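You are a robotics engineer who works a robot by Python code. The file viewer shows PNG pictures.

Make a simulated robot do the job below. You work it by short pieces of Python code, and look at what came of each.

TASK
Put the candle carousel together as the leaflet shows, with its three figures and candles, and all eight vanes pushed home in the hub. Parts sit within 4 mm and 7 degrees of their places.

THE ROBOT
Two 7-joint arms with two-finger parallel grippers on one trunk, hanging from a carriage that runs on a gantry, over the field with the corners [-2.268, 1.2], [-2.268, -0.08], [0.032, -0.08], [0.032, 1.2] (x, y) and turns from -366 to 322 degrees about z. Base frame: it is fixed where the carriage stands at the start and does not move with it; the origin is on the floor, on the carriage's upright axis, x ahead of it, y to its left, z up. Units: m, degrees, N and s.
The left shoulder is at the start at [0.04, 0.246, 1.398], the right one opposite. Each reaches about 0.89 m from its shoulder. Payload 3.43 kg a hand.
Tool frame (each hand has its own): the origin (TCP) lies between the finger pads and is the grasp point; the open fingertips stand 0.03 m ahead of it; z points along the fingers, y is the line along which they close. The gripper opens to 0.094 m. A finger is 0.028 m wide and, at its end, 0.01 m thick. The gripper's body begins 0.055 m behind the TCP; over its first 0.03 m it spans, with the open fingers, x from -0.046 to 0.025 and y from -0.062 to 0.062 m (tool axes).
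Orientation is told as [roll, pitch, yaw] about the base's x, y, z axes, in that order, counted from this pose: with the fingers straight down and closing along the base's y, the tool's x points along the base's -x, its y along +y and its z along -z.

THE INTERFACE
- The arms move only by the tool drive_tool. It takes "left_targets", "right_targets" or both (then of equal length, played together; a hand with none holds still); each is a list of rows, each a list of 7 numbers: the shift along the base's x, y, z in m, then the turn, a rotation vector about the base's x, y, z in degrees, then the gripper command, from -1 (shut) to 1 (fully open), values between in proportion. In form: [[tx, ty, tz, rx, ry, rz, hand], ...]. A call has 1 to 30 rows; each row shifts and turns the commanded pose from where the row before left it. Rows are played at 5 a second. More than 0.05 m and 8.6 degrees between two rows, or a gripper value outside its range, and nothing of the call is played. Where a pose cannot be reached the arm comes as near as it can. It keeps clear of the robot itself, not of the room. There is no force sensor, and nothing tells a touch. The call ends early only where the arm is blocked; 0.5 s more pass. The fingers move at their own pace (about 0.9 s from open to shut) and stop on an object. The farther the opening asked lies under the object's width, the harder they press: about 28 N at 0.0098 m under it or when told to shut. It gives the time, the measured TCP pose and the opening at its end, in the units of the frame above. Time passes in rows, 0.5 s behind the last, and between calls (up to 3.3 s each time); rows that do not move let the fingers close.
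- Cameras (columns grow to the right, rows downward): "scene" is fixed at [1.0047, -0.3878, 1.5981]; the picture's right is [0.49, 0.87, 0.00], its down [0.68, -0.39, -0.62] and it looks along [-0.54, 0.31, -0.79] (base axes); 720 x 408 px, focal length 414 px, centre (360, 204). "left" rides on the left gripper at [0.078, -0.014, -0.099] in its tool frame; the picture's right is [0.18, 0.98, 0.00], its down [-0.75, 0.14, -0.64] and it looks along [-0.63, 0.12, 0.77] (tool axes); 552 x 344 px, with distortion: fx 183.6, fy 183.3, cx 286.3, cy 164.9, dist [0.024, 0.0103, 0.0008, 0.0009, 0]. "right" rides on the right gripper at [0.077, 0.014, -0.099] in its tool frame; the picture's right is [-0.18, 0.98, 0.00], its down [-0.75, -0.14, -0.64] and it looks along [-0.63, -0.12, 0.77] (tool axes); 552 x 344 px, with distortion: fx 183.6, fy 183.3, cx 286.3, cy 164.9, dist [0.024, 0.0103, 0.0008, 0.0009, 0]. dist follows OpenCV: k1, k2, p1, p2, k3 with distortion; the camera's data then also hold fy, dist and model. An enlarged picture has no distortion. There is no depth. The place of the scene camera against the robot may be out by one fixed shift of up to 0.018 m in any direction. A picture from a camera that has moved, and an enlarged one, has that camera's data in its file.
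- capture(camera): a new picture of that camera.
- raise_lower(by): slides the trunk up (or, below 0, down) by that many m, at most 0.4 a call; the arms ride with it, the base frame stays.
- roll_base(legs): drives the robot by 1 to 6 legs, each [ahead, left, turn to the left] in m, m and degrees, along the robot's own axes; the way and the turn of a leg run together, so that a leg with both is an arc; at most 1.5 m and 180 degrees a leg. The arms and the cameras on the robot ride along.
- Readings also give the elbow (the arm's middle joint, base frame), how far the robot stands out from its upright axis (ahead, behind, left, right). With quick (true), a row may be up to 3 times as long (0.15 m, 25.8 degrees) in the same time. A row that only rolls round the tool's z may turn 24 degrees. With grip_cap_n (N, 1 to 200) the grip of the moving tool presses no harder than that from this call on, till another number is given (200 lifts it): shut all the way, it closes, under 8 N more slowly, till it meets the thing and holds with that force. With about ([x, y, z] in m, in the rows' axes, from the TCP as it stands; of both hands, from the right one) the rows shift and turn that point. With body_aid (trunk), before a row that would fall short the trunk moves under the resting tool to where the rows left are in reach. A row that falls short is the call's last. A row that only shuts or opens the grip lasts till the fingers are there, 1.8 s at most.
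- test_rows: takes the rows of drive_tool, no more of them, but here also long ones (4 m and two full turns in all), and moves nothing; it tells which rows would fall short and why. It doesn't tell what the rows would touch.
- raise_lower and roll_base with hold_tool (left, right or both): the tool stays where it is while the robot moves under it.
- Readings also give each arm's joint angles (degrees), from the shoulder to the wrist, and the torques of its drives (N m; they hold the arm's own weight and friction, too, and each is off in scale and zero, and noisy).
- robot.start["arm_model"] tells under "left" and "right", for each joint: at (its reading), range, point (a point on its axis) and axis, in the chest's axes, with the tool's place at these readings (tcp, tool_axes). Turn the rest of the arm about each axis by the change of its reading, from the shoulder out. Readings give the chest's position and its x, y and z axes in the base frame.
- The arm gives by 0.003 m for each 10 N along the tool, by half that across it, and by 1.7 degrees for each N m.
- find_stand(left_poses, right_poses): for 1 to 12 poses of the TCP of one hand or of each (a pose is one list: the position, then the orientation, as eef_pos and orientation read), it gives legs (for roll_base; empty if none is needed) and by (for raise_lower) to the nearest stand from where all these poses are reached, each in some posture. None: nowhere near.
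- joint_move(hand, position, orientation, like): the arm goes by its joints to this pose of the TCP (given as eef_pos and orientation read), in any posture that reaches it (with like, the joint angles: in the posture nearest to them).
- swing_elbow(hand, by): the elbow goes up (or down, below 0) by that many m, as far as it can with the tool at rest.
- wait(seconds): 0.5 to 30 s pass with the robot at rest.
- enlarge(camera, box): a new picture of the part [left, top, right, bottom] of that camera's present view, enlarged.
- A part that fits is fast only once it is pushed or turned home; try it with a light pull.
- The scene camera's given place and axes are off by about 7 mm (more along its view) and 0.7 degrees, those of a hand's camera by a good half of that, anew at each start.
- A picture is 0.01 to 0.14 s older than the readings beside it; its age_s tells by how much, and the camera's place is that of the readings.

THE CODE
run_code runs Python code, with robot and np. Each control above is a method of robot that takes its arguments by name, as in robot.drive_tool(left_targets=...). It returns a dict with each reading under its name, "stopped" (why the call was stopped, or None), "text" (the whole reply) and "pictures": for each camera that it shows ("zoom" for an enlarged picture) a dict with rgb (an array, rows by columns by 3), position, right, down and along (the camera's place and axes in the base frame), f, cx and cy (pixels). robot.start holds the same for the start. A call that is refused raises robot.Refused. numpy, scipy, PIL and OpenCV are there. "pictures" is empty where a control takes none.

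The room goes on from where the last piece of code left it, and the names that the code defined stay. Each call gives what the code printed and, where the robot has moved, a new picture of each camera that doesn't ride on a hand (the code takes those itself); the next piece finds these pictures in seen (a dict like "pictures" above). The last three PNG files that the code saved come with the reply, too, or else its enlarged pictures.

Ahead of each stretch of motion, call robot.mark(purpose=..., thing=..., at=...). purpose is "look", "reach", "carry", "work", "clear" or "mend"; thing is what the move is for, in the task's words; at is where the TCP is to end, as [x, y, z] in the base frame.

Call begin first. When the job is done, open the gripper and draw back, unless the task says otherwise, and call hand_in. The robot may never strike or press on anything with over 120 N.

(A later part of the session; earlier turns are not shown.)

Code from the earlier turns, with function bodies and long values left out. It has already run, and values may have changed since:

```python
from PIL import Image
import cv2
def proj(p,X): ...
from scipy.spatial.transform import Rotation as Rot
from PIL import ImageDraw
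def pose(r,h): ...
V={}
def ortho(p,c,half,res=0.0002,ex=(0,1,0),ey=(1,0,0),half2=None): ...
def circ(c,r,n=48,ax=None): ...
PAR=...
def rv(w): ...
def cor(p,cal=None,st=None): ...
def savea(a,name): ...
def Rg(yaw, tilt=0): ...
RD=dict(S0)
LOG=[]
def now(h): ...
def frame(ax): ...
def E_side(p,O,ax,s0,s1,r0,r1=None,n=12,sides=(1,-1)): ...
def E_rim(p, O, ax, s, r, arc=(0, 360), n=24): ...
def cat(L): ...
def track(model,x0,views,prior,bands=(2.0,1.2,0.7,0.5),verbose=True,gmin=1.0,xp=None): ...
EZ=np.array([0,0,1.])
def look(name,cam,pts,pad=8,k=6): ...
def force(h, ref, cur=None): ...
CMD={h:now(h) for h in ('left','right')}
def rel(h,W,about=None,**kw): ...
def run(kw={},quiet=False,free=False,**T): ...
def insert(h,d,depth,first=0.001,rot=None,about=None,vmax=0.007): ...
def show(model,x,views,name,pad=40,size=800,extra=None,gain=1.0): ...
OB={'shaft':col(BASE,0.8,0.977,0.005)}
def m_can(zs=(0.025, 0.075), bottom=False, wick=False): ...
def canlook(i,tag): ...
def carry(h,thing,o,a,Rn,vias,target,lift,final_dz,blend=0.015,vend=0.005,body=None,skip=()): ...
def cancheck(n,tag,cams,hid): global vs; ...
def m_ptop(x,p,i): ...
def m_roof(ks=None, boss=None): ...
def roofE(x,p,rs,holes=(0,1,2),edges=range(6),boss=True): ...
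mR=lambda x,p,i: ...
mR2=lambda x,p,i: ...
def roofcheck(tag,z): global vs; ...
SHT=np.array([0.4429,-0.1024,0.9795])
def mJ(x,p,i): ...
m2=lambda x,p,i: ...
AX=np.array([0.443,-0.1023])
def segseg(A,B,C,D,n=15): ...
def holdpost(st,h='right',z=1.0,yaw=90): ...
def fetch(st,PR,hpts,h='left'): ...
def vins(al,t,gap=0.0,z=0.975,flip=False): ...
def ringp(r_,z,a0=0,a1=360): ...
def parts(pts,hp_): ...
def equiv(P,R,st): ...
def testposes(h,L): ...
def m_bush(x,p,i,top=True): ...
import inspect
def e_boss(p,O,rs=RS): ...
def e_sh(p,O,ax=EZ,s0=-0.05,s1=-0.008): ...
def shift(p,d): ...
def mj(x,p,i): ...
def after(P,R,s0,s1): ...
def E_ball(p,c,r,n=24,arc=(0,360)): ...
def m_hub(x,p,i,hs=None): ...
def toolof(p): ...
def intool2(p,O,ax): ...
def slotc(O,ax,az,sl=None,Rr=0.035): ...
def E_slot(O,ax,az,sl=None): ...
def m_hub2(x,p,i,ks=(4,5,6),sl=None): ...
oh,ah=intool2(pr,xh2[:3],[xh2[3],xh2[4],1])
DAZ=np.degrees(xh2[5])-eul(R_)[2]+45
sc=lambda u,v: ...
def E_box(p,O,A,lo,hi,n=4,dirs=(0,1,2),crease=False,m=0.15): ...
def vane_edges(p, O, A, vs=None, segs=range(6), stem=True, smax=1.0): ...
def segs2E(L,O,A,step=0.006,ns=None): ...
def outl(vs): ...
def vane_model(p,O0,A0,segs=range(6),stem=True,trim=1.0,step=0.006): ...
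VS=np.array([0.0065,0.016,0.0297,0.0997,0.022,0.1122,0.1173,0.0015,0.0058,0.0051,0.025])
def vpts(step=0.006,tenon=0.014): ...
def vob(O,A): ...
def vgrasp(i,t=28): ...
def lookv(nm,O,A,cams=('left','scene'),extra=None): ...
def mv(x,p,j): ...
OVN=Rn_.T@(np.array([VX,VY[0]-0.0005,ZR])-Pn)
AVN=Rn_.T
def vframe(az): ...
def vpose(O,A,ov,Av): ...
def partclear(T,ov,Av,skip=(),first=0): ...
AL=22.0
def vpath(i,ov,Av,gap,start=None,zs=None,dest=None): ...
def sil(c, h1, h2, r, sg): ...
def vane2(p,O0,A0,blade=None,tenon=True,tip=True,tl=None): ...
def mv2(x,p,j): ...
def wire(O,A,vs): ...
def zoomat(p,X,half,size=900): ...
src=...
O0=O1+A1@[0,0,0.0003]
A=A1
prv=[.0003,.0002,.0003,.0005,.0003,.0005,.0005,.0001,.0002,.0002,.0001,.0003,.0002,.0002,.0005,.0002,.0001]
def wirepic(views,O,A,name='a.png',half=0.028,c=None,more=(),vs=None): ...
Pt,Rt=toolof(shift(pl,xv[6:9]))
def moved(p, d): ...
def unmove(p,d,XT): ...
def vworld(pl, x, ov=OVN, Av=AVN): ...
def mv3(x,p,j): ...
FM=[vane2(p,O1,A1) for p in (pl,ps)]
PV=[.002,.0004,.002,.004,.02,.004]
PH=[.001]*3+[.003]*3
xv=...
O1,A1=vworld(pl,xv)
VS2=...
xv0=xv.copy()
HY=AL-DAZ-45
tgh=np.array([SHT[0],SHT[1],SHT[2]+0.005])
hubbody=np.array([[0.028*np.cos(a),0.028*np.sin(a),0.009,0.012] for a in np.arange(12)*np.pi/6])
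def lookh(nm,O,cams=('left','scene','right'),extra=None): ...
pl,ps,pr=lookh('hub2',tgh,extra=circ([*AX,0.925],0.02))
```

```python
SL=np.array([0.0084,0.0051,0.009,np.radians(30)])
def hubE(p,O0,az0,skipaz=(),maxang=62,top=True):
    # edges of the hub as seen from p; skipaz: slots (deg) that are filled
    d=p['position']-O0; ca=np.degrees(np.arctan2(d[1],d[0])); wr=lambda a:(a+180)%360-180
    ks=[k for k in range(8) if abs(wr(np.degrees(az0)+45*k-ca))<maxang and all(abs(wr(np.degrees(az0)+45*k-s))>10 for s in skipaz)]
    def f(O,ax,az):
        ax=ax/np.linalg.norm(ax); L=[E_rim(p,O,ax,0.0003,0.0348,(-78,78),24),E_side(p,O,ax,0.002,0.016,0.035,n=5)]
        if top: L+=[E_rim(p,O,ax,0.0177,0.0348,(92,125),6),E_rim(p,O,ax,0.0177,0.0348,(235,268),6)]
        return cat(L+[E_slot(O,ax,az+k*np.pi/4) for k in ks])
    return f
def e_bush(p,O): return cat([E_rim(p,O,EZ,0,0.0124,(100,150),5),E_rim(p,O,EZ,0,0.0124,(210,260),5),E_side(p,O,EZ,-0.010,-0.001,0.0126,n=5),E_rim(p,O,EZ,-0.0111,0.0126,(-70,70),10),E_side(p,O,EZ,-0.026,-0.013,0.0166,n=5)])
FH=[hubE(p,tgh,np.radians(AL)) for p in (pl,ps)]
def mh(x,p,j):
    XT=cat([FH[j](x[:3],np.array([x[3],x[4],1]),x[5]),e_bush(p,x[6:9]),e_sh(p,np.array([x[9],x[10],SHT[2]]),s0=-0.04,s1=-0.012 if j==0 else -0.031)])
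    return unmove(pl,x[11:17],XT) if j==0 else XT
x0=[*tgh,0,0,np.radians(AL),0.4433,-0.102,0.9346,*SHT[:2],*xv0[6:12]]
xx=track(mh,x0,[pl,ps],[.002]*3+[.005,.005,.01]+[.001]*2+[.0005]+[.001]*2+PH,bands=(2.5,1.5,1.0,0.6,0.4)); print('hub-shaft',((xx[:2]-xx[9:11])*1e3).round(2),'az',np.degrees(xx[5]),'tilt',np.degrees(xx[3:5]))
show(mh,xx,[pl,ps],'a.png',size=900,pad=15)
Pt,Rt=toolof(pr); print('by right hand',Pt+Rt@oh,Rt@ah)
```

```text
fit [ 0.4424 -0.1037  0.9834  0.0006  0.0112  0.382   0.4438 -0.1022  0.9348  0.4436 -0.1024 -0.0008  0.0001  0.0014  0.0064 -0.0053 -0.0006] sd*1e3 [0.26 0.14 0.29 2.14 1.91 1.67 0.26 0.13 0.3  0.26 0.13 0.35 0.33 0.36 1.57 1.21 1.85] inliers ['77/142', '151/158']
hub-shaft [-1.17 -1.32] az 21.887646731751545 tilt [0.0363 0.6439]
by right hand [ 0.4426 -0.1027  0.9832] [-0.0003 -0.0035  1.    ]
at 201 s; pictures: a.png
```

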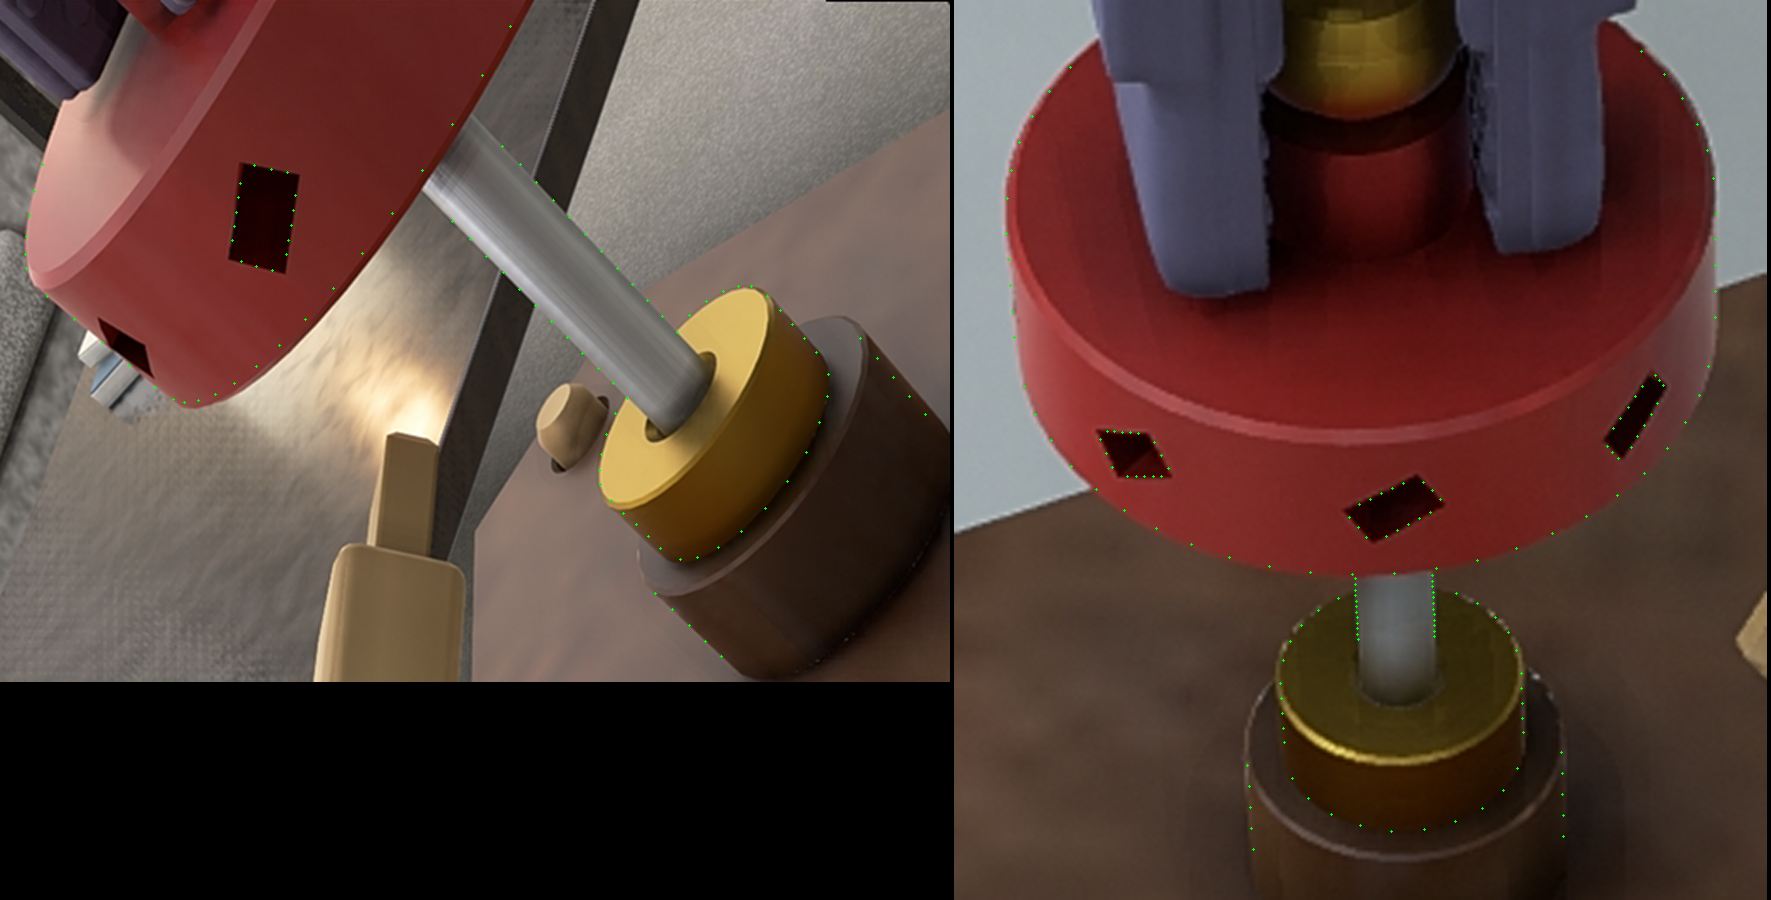

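```python
def hubE(p,O0,az0,skipaz=(),maxang=62,top=True,arc=(-78,78)):
    d=p['position']-O0; ca=np.degrees(np.arctan2(d[1],d[0])); wr=lambda a:(a+180)%360-180; low=d[2]<0.8*np.hypot(*d[:2])
    ks=[k for k in range(8) if abs(wr(np.degrees(az0)+45*k-ca))<maxang and all(abs(wr(np.degrees(az0)+45*k-s))>10 for s in skipaz)]
    def f(O,ax,az):
        ax=ax/np.linalg.norm(ax); L=[E_rim(p,O,ax,-0.001,0.034,(max(arc[0],-55),min(arc[1],55)),20) if low else E_rim(p,O,ax,0,0.035,arc,24),E_side(p,O,ax,0.002,0.016,0.035,n=5)]
        if low: L+=[E_rim(p,O,ax,0.019,0.034,(-70,60),20)]
        if top: L+=[E_rim(p,O,ax,0.018,0.035,(92,120),6),E_rim(p,O,ax,0.018,0.035,(240,268),6)]
        return cat(L+[E_slot(O,ax,az+k*np.pi/4) for k in ks])
    return f
FH=[hubE(p,tgh,np.radians(AL),maxang=70) for p in (pl,ps)]
xx=track(mh,x0,[pl,ps],[.002]*3+[.005,.005,.01]+[.001]*2+[.0005]+[.001]*2+PH,bands=(2.5,1.5,1.0,0.6,0.4)); print('hub-shaft',((xx[:2]-xx[9:11])*1e3).round(2),'az',np.degrees(xx[5]),'tilt',np.degrees(xx[3:5]))
show(mh,xx,[pl,ps],'a.png',size=900,pad=15)
```

```text
fit [ 0.4415 -0.1032  0.9827  0.0052  0.0027  0.3812  0.4432 -0.1019  0.9341  0.4428 -0.102  -0.0015  0.0008  0.0005  0.0021 -0.006  -0.0009] sd*1e3 [0.26 0.13 0.29 1.9  1.7  1.61 0.26 0.13 0.3  0.26 0.13 0.33 0.3  0.35 1.56 1.16 1.79] inliers ['116/190', '152/158']
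hub-shaft [-1.31 -1.2 ] az 21.84001363942816 tilt [0.2991 0.1522]
at 201 s; pictures: a.png
```

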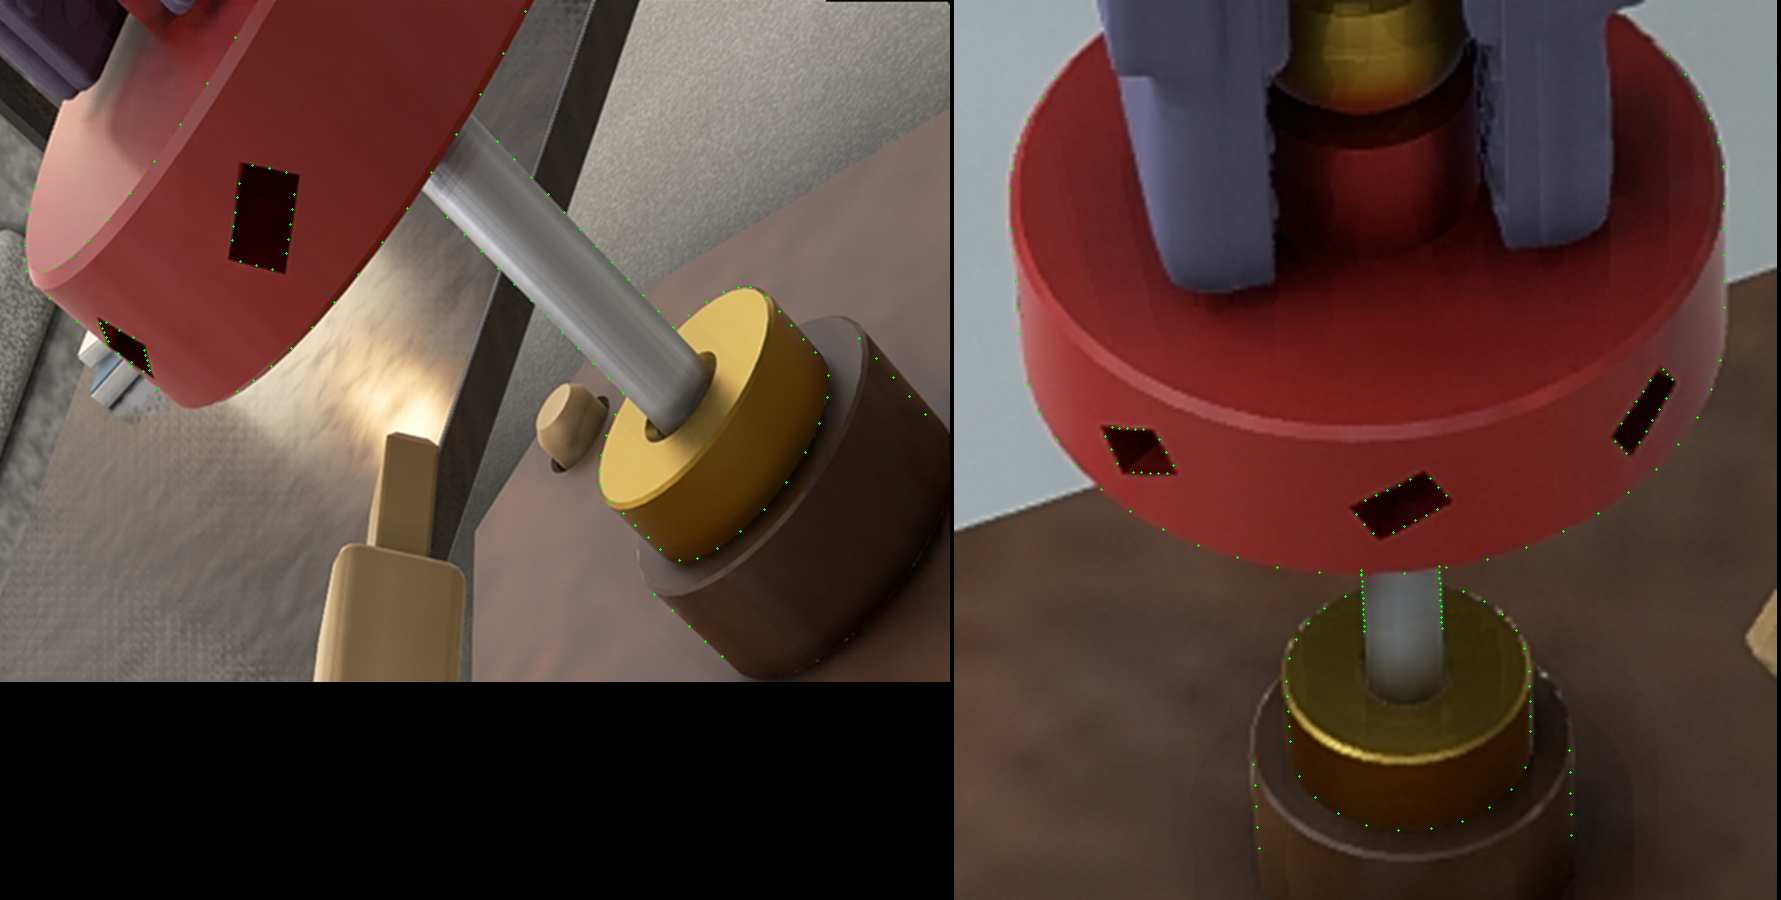

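```python
refh=LOG[-1]
insert('right',[0.0013,0.0012,0],0.016,first=0.0004)
def hubfit(nm,Og,az,skipaz=(),xl=None,sh=True,arc=(-78,78)):
    global pl,ps,FH
    pl,ps=lookh(nm,Og,cams=('left','scene'),extra=circ([*AX,0.925],0.02))
    FH=[hubE(p,Og,np.radians(az),maxang=70,skipaz=skipaz) for p in (pl,ps)]
    def mh(x,p,j):
        XT=cat([FH[j](x[:3],np.array([x[3],x[4],1]),x[5])]+([e_bush(p,x[6:9])] if j==0 else [E_side(p,x[6:9],EZ,-0.026,-0.013,0.0166,n=6),E_rim(p,x[6:9],EZ,-0.0111,0.0126,(-70,70),10),E_rim(p,x[6:9],EZ,-0.0112,0.0163,(-80,80),14)]))
        return unmove(pl,x[9:15],XT) if j==0 else XT
    x=track(mh,[*Og,0,0,np.radians(az),*BUSH,*(np.zeros(6) if xl is None else xl)],[pl,ps],[.002]*3+[.005,.005,.01]+[.001]*2+[.0003]+PH,bands=(2.5,1.5,1.0,0.6,0.4)); print('hub-bush',((x[:3]-x[6:9])*1e3).round(2),'az',np.degrees(x[5]).round(2),'tilt',np.degrees(x[3:5]).round(2))
    show(mh,x,[pl,ps],'a.png',size=900,pad=15); return x
BUSH=np.array([0.4433,-0.102,0.9344])
xx2=hubfit('hub3',xx[:3]+[0.0013,0.0012,-0.0155],AL,xl=xx[11:17])
```

```text
right [0.4444, -0.1017, 1.0185] [0.0, 0.1, -18.1] op 0.0213 q [106.7, -16.2, -108.3, 76.9, -71.1, 20.9, 160.9] elb [0.2103, -0.2631, 1.3553] tq [19.29, 0.88, 11.31, -2.34, 0.12, -0.13, -0.33]
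t 202.7 chest [0.0301, 0.06, 1.2749] [0.0332, 0.0635, -41.0]
right off target mm [-0.5 -0.1  0.5] deg [ 0.05 -0.01 -0.03]
force [ 0.3 -0.1  0.5]
fit [ 0.443  -0.1012  0.967   0.0032 -0.002   0.38    0.4429 -0.1019  0.9342 -0.0018  0.0005 -0.0004  0.0029 -0.0005  0.0011] sd*1e3 [0.21 0.11 0.24 1.81 1.7  1.62 0.21 0.11 0.24 0.29 0.27 0.33 1.7  1.23 1.82] inliers ['106/166', '123/130']
hub-bush [ 0.11  0.73 32.8 ] az 21.77 tilt [ 0.19 -0.12]
at 203 s; pictures: scene, a.png
```

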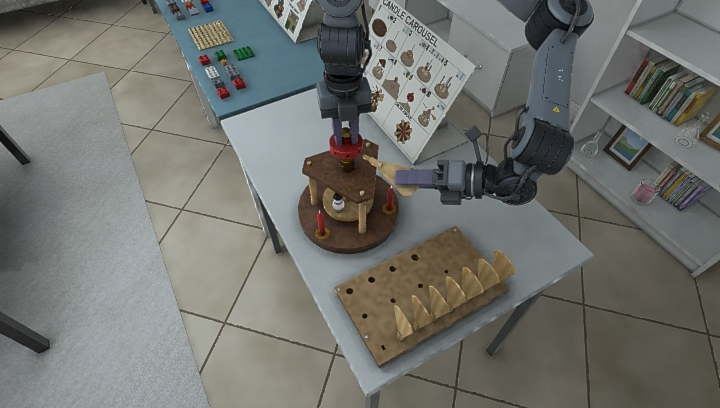

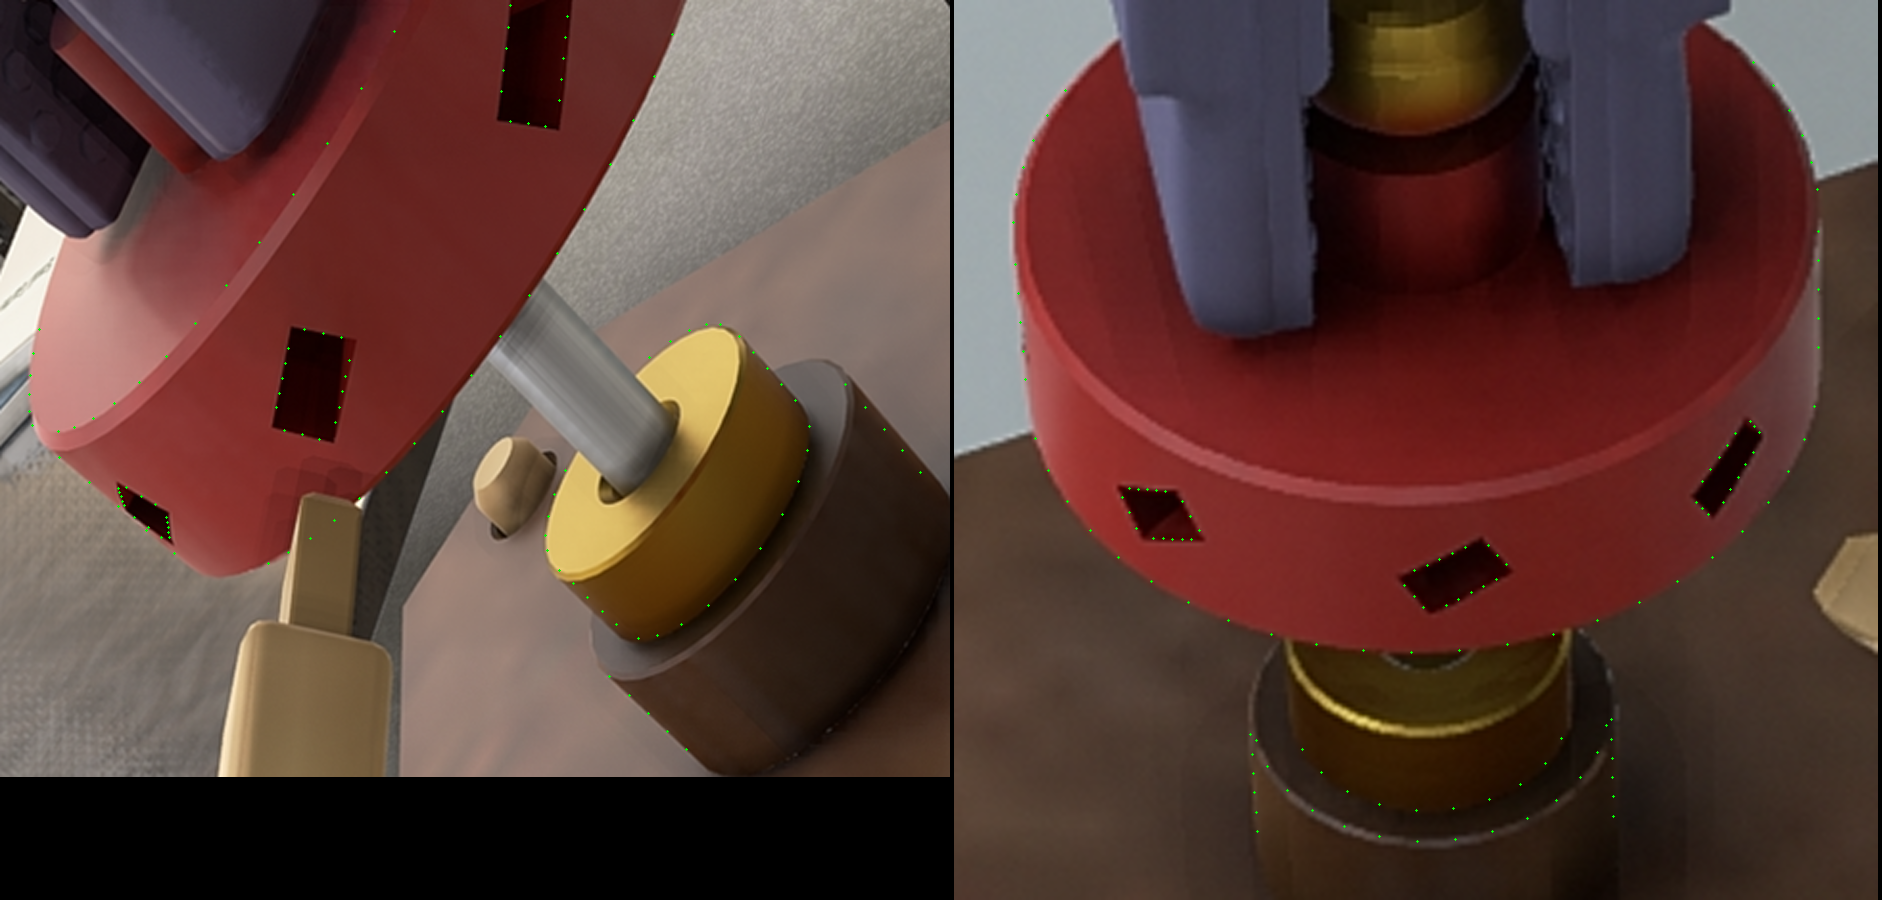

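```python
ref=LOG[-1]
T=rel('right',[([0,-0.0004,-0.007],None)],acc=0.003,vmax=0.005,blend=0); run(right=T); print('force',force('right',ref).round(1))
xx3=hubfit('hub4',xx2[:3]+[0,-0.0003,-0.005],AL,xl=xx2[9:15])
```

```text
right [0.4439, -0.1014, 1.0107] [-0.1, 0.1, -18.1] op 0.0213 q [105.9, -16.3, -108.8, 76.7, -70.7, 20.2, 160.9] elb [0.2132, -0.2611, 1.3519] tq [19.46, 0.95, 11.37, -1.84, 0.17, -0.16, -0.35]
t 203.7 chest [0.0301, 0.06, 1.2749] [0.0333, 0.0635, -41.0]
right off target mm [-1.   0.6 -0.3] deg [-0.04  0.02 -0.03]
force [ 0.3 -0.2 -0.1]
fit [ 0.4441 -0.1018  0.9606 -0.004  -0.0032  0.38    0.4429 -0.1018  0.9342 -0.0013 -0.0001 -0.002  -0.0013  0.0076 -0.0029] sd*1e3 [0.21 0.11 0.25 2.21 1.84 1.69 0.21 0.11 0.24 0.32 0.29 0.35 1.87 1.35 2.05] inliers ['60/166', '121/130']
hub-bush [ 1.18  0.06 26.34] az 21.77 tilt [-0.23 -0.19]
at 204 s; pictures: scene, a.png
```

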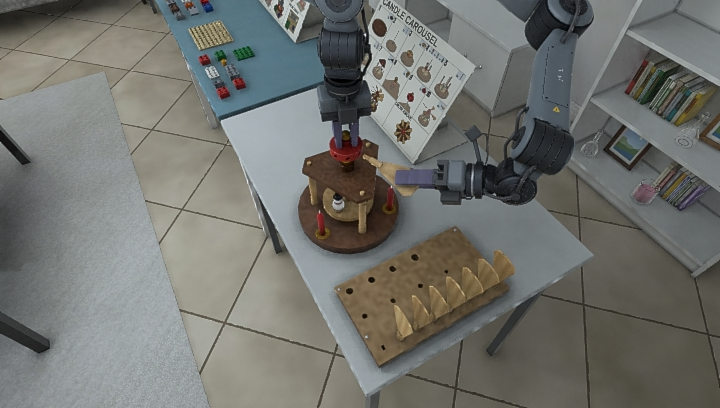

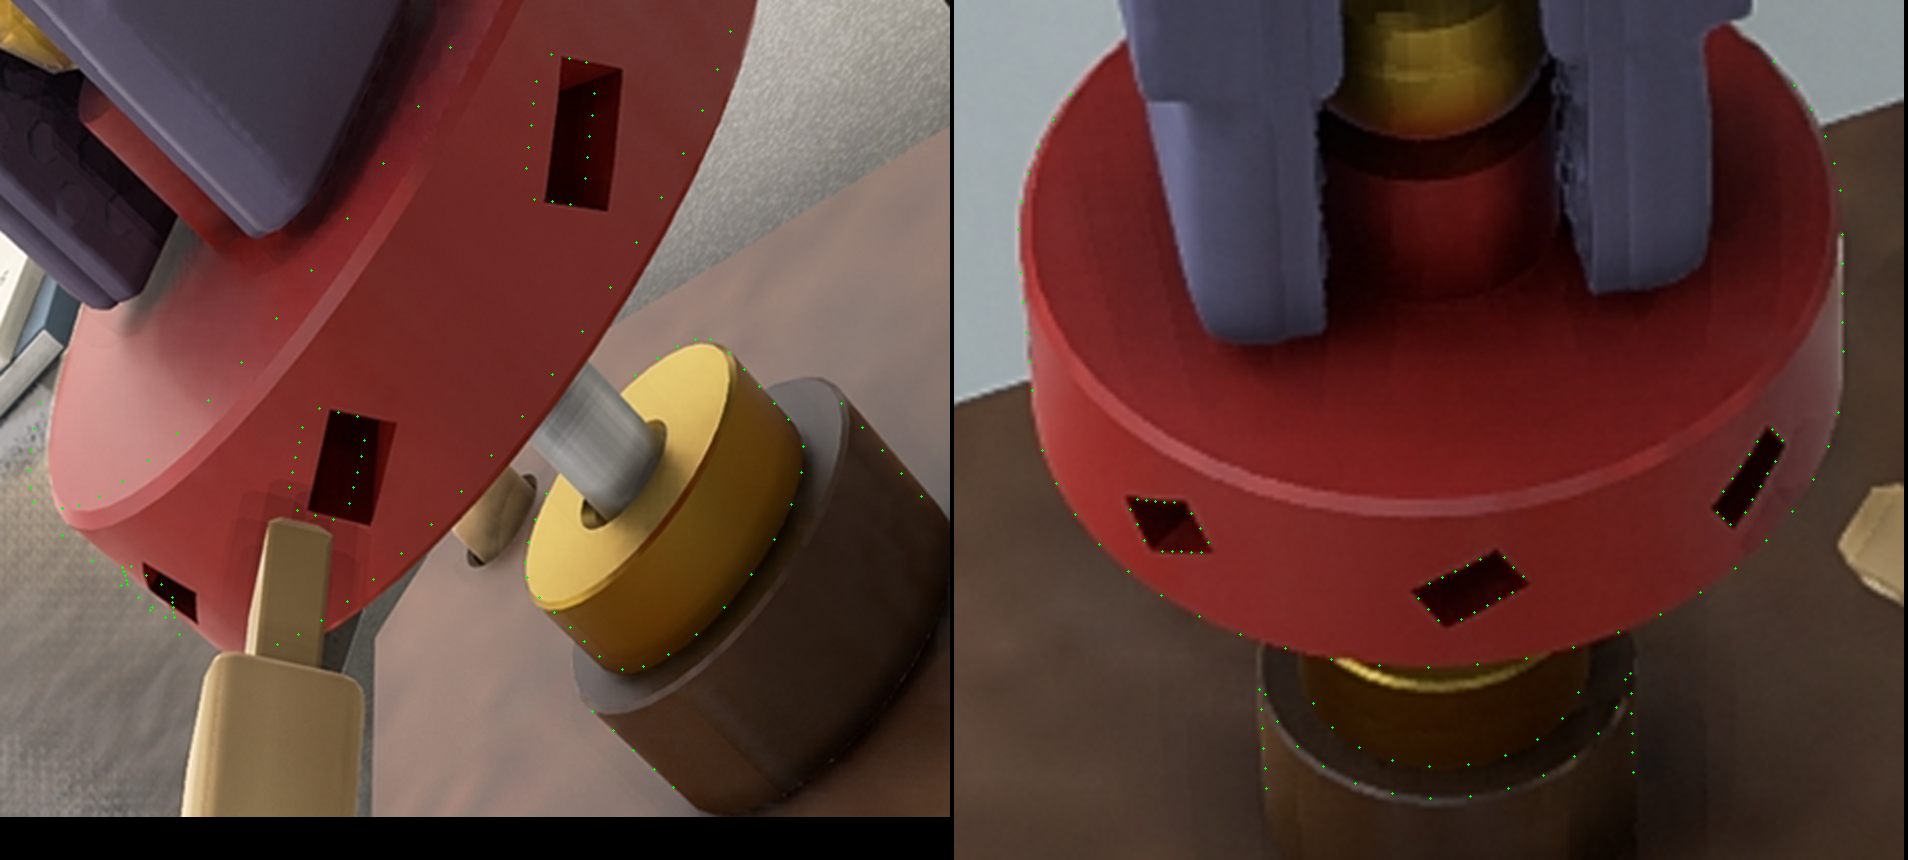

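```python
ref=LOG[-1]
T=rel('right',[([0,0,-0.008],None)],acc=0.003,vmax=0.005,blend=0); run(right=T); print('force',force('right',ref).round(1))
dz=pose(RD,'right')[0][2]-1.0185
xx3=hubfit('hub5',xx2[:3]+[0,-0.0003,dz],AL,xl=xx2[9:15])
```

```text
right [0.4455, -0.1024, 1.0067] [0.0, 0.0, -18.1] op 0.0213 q [105.4, -16.4, -108.9, 76.6, -70.5, 19.7, 160.9] elb [0.2131, -0.2581, 1.351] tq [15.1, 0.16, 7.8, -0.9, 0.15, -0.15, -0.35]
t 204.4 chest [0.0328, 0.0605, 1.2742] [0.0333, 0.0635, -41.0]
right off target mm [ 0.6 -0.4  3.7] deg [ 0.02 -0.11 -0.03]
force [-0.4  0.7 12.3]
fit [ 0.444  -0.1018  0.956   0.0015 -0.0008  0.3819  0.4432 -0.102   0.9342 -0.0017  0.0006 -0.0007  0.0022  0.0019  0.0012] sd*1e3 [0.21 0.11 0.25 1.81 1.71 1.64 0.21 0.11 0.24 0.28 0.27 0.35 1.72 1.29 1.86] inliers ['111/166', '123/130']
hub-bush [ 0.85  0.17 21.77] az 21.88 tilt [ 0.09 -0.04]
at 204 s; pictures: scene, a.png
```

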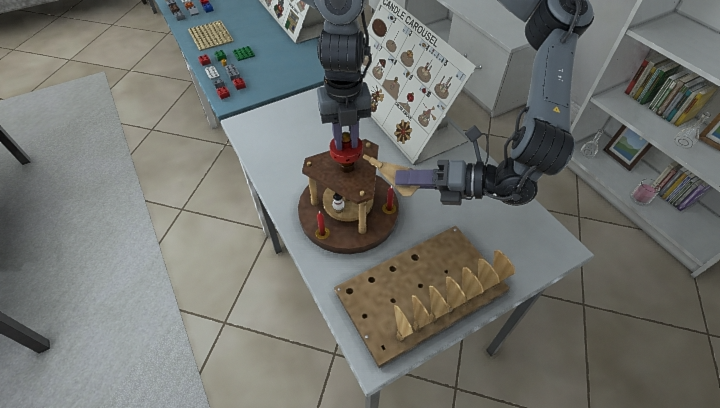

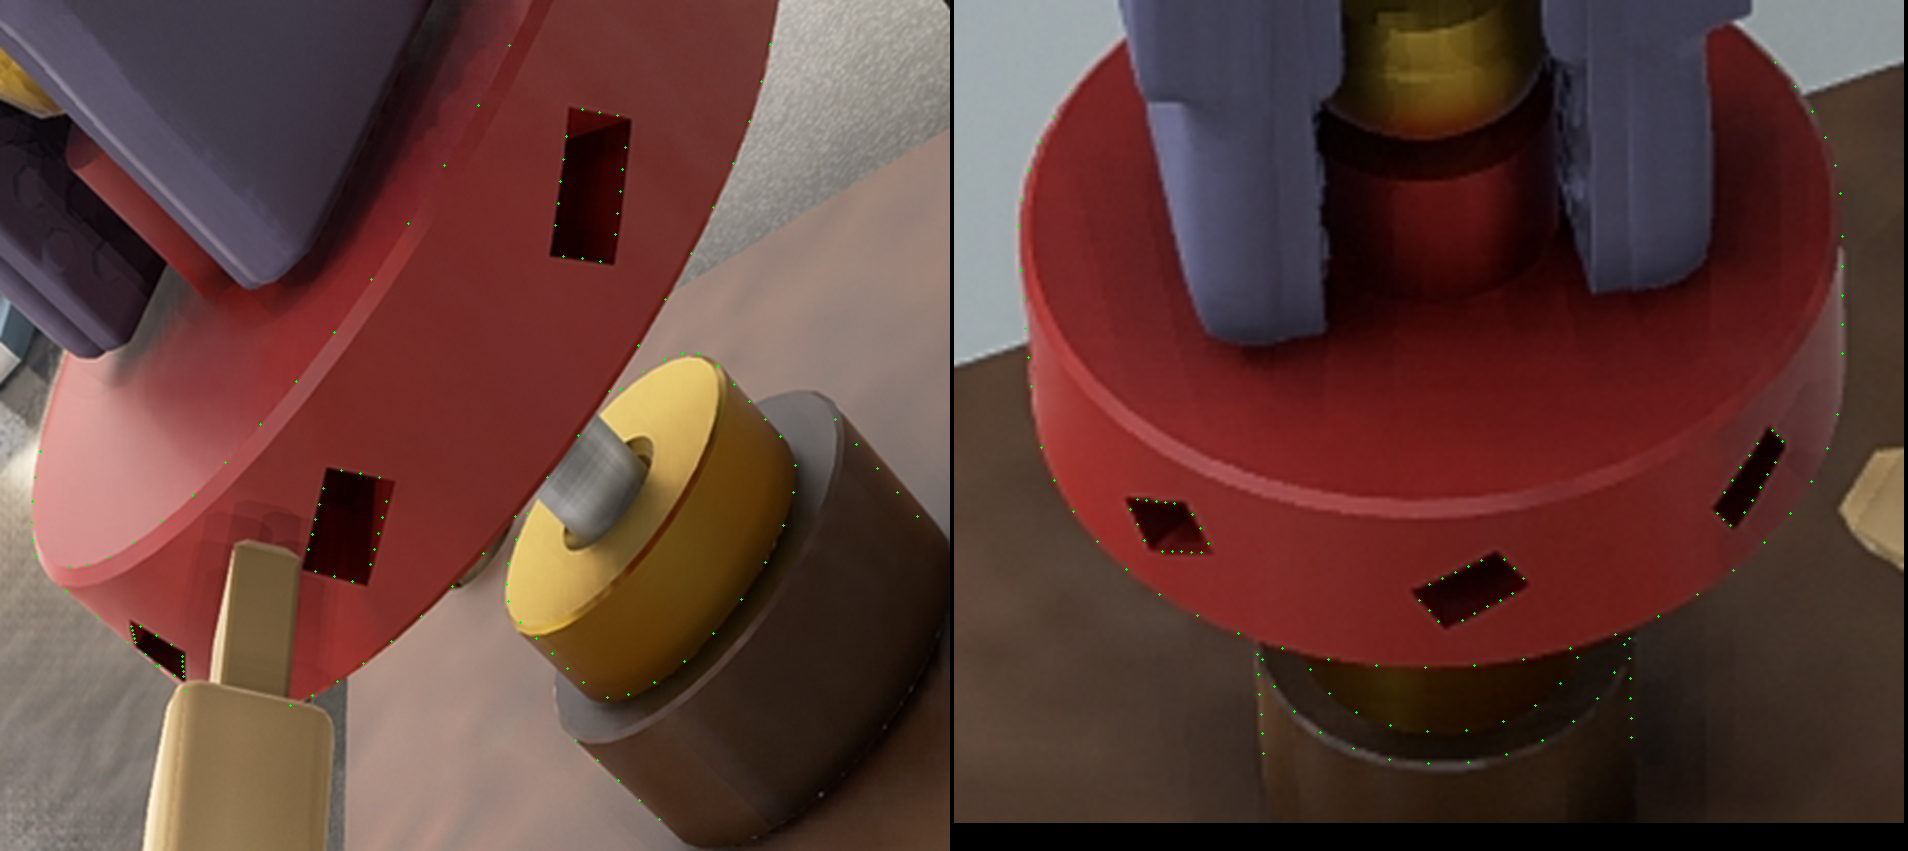

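```python
print(list(V.keys()))
p=V['s0']; q=cor(p); print(p['rgb'].shape)
c=np.array([[-0.03,0.131,0.74],[0.391,0.131,0.74],[0.391,0.28,1.004],[-0.03,0.28,1.004]]); print(proj(q,c))
ey=(c[0]-c[3])/np.linalg.norm(c[0]-c[3]); im=ortho(q,c.mean(0),0.215,res=0.00024,ex=(1,0,0),ey=ey,half2=0.155); savea(im,'a.png')
```

```text
['s0', 'l0', 'r0', 's1', 'l1', 's1b', 'l2', 's2', 's2b', 'l3', 's3', 'l4', 's4', 'l5', 's5', 'l6', 's6', 'l7', 's7', 's8', 'r1', 's9', 'r2', 's10', 'r3', 's11', 'l8', 's12', 's13', 'l9', 'r4', 's14', 'l10', 's15', 'f1r', 'f1s', 'f2r', 'f2s', 'f2l', 'f3r', 'f3s', 'f3l', 'f4r', 'f4s', 'f5r', 'f5s', 's16', 'l11', 'f6r', 'f6s', 'f6l', 'f7r', 'f7s', 'f7l', 's17', 'l12', 'r5', 'f8l', 'f8s', 'f9l', 'f9s', 'f10l', 'f10s', 'f11l', 'f11s', 'p1l', 'p1s', 'p2l', 'p2s', 'p2r', 'p3s', 'p3r', 'p4l', 'p4s', 'p5l', 'p5s', 'p5r', 'p6s', 'p6r', 'p7l', 'p7s', 'p8l', 'p8s', 'p9s', 'p9l', 'h1', 'c1l', 'c1s', 'c2l', 'c2s', 'c2r', 'c3l', 'c3s', 's18', 'r6', 'c4l', 'c4s', 'c4r', 'c5l', 'c5s', 'c6l', 'c6s', 's19', 's20', 'l13', 'r7', 's21', 'r8', 's22', 'r9', 's23', 'rf1r', 'rf1s', 'rf1l', 's24', 'l14', 'b1l', 'b1s', 's25', 'bu1', 'bu1s', 'bu2', 'bu2s', 'bu3', 'bu3s', 'bu4', 'bu4s', 'bu5s', 'hub0', 'hub0s', 'hub1', 'hub1s', 'vr0s', 'vr0', 'v0al', 'v0as', 'v0bl', 'v0bs', 'v0cl', 'v0cs', 'v0d', 'v0e', 'hub2l', 'hub2s', 'hub2r', 'hub3l', 'hub3s', 'hub4l', 'hub4s', 'hub5l', 'hub5s']
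(2339, 2819, 3)
[[1274.1977  444.7465]
 [1700.824   929.642 ]
 [2077.68    337.0645]
 [1522.97   -104.0148]]
at 204 s; pictures: a.png
```

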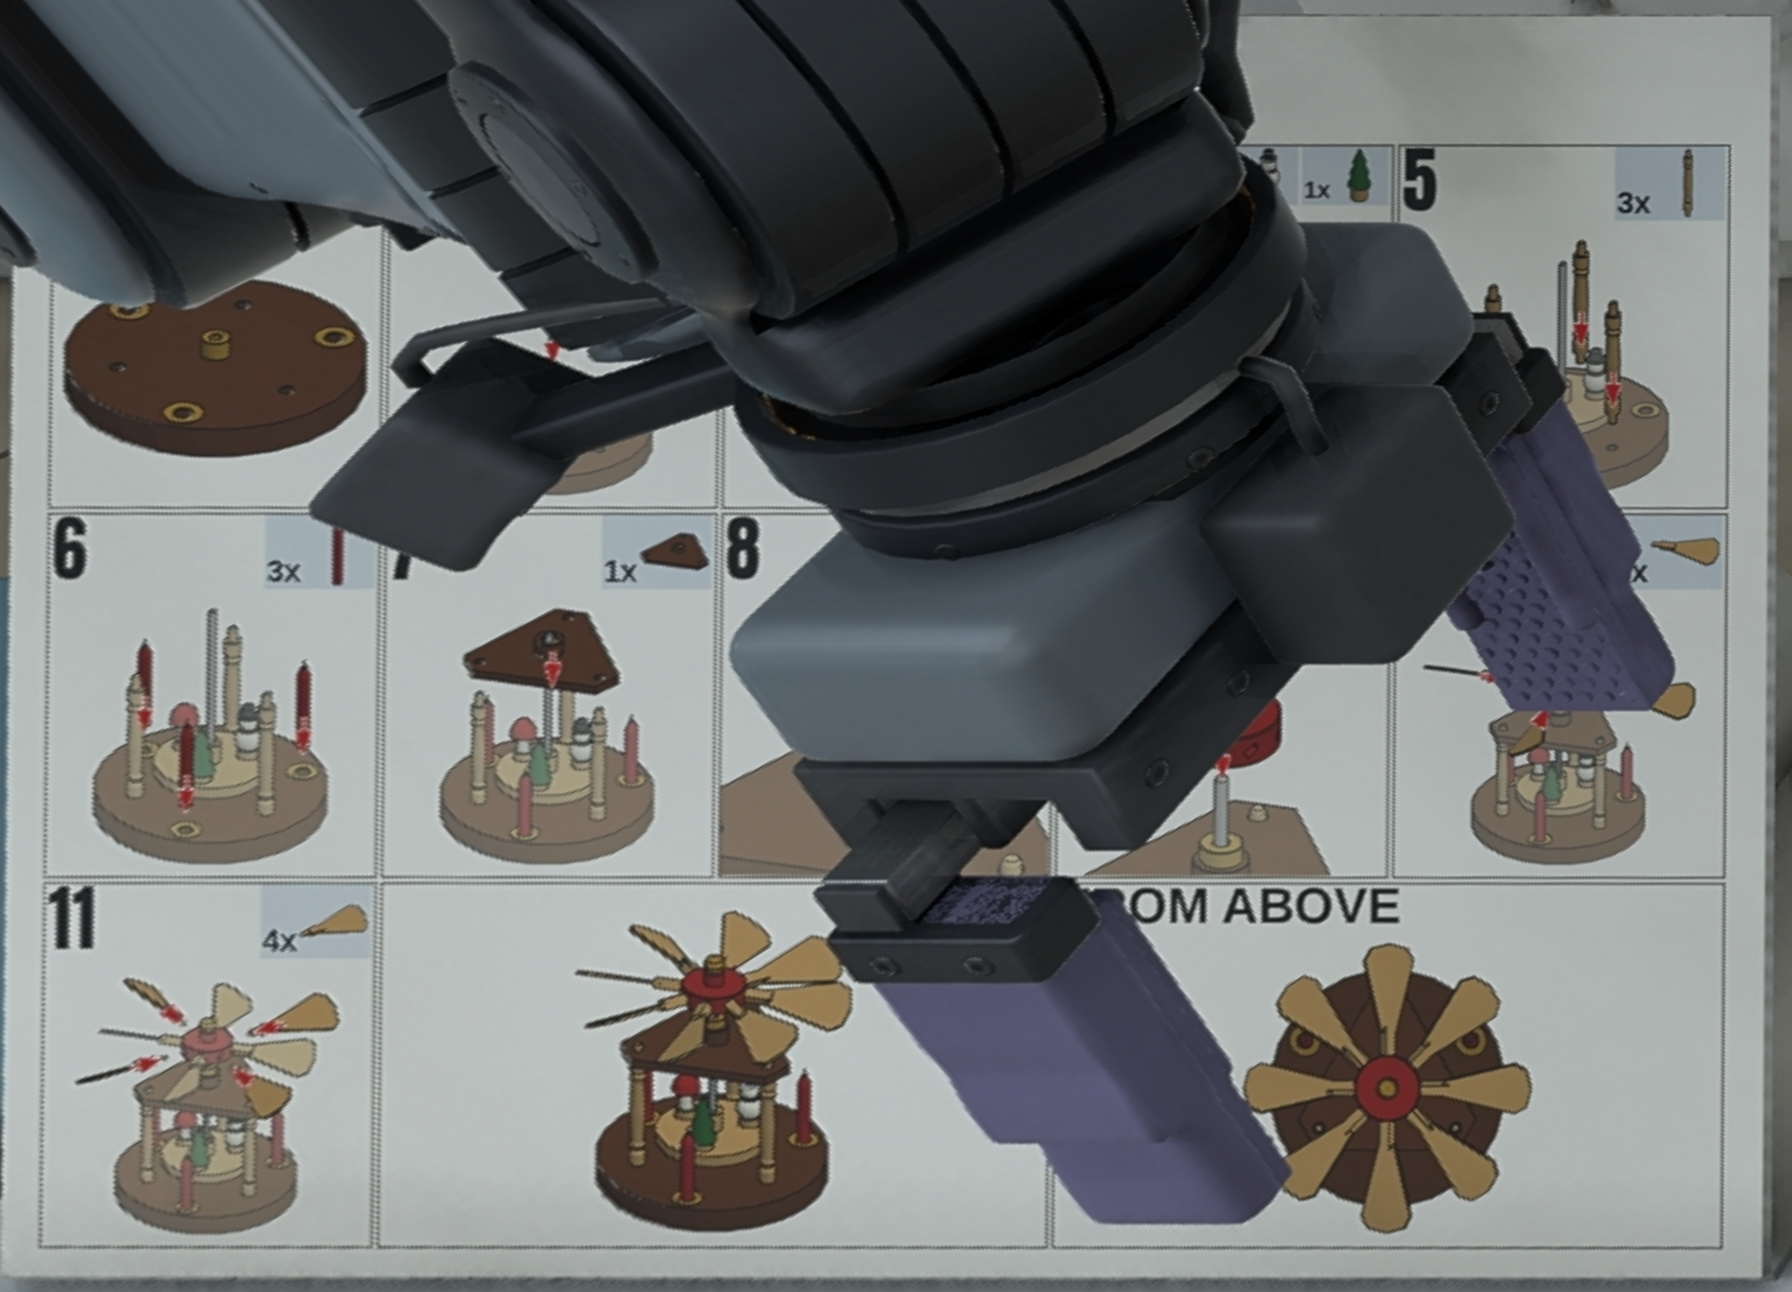

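```python
cc=c.mean(0)+np.array([1,0,0])*((714-896)*0.00024)+ey*((1070-646)*0.00024)
print(PAR['base'], {k:v for k,v in PAR.items() if k!='base'} if len(PAR)<20 else PAR.keys())
best=[]
for n,v in V.items():
    q=cor(v); uv=proj(q,np.array([cc+[0,0,0],cc-ey*0.04,cc+ey*0.04])); h,w=v['rgb'].shape[:2]; dd=(cc-q['position'])@q['along']
    if dd>0 and (uv>0).all() and (uv<[w,h]).all(): best.append((q['f']/dd,n))
print(sorted(best)[::-1][:8])
ims=[ortho(cor(V[n]),cc,0.038,res=0.00008,ex=(1,0,0),ey=ey,half2=0.042) for f,n in [(0,'s0')]+sorted(best)[::-1][:1]]
savea(np.hstack(ims),'a.png')
```

```text
[ 0.4432 -0.1028  0.766  -1.1367  0.1021  0.0839  0.0156] {'scr': array([ 0.0241,  0.0216,  0.0394, -0.0641]), 'tip': array([0.0135, 0.0009, 0.03  ])}
[(np.float64(2827.5056683800244), 'r1'), (np.float64(1972.5194239161192), 's2'), (np.float64(1972.5194239161192), 's10'), (np.float64(1972.5194239161192), 's1'), (np.float64(1972.5194239161192), 's0'), (np.float64(1972.5194239161192), 'h1'), (np.float64(1315.0129492774129), 's8')]
at 204 s; pictures: a.png
```

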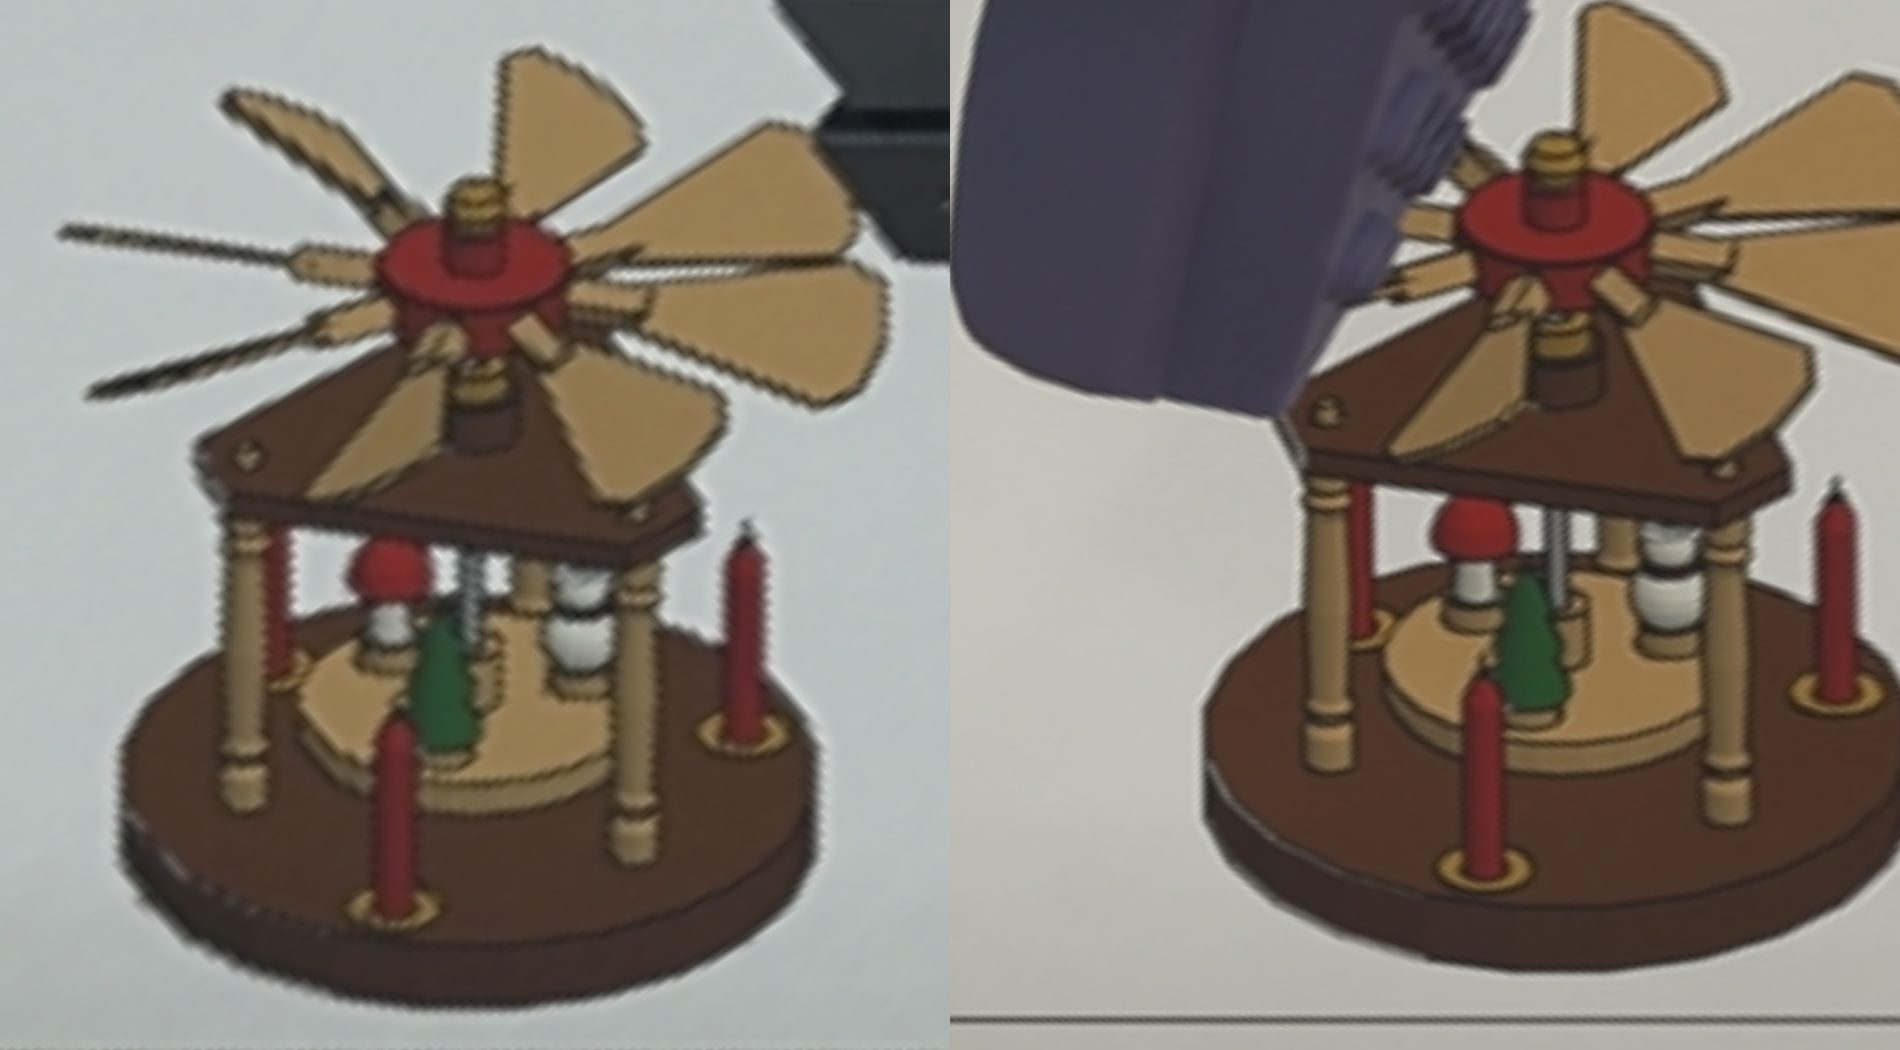

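```python
HUBO=xx3[:3].copy(); HAZ=np.degrees(xx3[5]); FILLED=[]; VH=np.zeros(6); FITS={}
def slotframe(O,ax,az):
    e1,e2,ax=frame(ax); er=np.cos(az)*e1+np.sin(az)*e2; et=np.cross(ax,er); w=np.cos(SL[3])*et+np.sin(SL[3])*ax
    return O+SL[2]*ax+0.035*er,np.stack([-w,np.cross(er,-w),er],1)
def vfit(nm,state='out',Og=None,az=None,xl=None,vh=None,tl=None,bands=(3,2,1.2,0.7,0.4),new=True):
    global pl,ps,FH,FM,VH,HUBO,HAZ
    Og=HUBO if Og is None else Og; az=HAZ if az is None else az; vh=VH if vh is None else vh
    P,R=now('left'); O=P+R@OVN; A=R@AVN
    X=np.vstack([circ(Og,0.038),circ(Og+[0,0,0.02],0.038),circ([*AX,0.925],0.02),vob(O,A)[:,:3]])
    if new: pl=look(nm+'l','left',X,pad=6,k=6); ps=look(nm+'s','scene',X,pad=4)
    xl=np.zeros(6) if xl is None else xl; x0=np.array([*vh,*xl,*Og,0,0,np.radians(az),*BUSH]); O,A=vworld(pl,x0)
    sk=[az+a for a in FILLED]+([az] if state!='out' else [])
    FH=[hubE(p,Og,np.radians(az),maxang=70,skipaz=sk) for p in (pl,ps)]; FM=[vane2(p,O,A,tenon=state!='home',tip=state=='out',tl=tl) for p in (pl,ps)]
    def m(x,p,j):
        O,A=vworld(pl,x); b=x[18:21]
        XT=cat([FM[j](O,A),FH[j](x[12:15],np.array([x[15],x[16],1]),x[17])]+([e_bush(p,b)] if j==0 else [E_side(p,b,EZ,-0.026,-0.013,0.0166,n=6),E_rim(p,b,EZ,-0.0111,0.0126,(-70,70),10),E_rim(p,b,EZ,-0.0112,0.0163,(-80,80),14)]))
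        return unmove(pl,x[6:12],XT) if j==0 else XT
    xp=x0.copy(); xp[6:12]=0
    x=track(m,x0,[pl,ps],PV+PH+[.0015,.0015,.0007,.005,.005,.01,.001,.001,.0003],bands=bands,xp=xp,verbose=False)
    O,A=vworld(pl,x); S,B=slotframe(x[12:15],np.array([x[15],x[16],1]),x[17]); tip=O-VS2[14]*A[:,2]
    w=Rot.from_matrix(B@A.T).as_rotvec()
    print('tip off slot (u,n,s) mm',(B.T@(tip-S)*1e3).round(2),'shoulder',(B.T@(O-S)*1e3).round(2),'turn needed (u,n,s)',np.degrees(B.T@w).round(2))
    print('in hand',(x[:3]*1e3).round(2),np.degrees(x[3:6]).round(2),'hub',x[12:15].round(4),'az %.2f'%np.degrees(x[17]),'tilt',np.degrees(x[15:17]).round(2),'bush',x[18:21].round(4),'cam',(x[6:12]*1e3).round(1))
    show(m,x,[pl,ps],'b.png',size=900,pad=15)
    wirepic([moved(pl,x[6:12]),ps],O,A,c=S+0.008*B[:,2],more=[[*slotc(x[12:15],np.array([x[15],x[16],1]),x[17]+k*np.pi/4)[[0,1,2,3,0]]] for k in (-1,0,1)])
    F=dict(x=x,O=O,A=A,S=S,B=B,tip=tip,w=w,hand=toolof(moved(pl,x[6:12])),log=LOG[-1]); FITS[nm]=F; VH=x[:6].copy(); return F
F=vfit('w0a',xl=xx3[9:15])
```

```text
tip off slot (u,n,s) mm [-3.05 -7.   12.33] shoulder [-3.02 -7.06 30.93] turn needed (u,n,s) [-0.19 -0.09  0.37]
in hand [-0.22 -0.22 -0.1 ] [ 0.    0.04 -0.65] hub [ 0.4443 -0.1019  0.9561] az 21.94 tilt [-0.11  0.01] bush [ 0.4433 -0.102   0.9343] cam [-1.1  0.6 -0.3  1.2  1.7 -1.1]
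at 204 s; pictures: b.png, a.png
```

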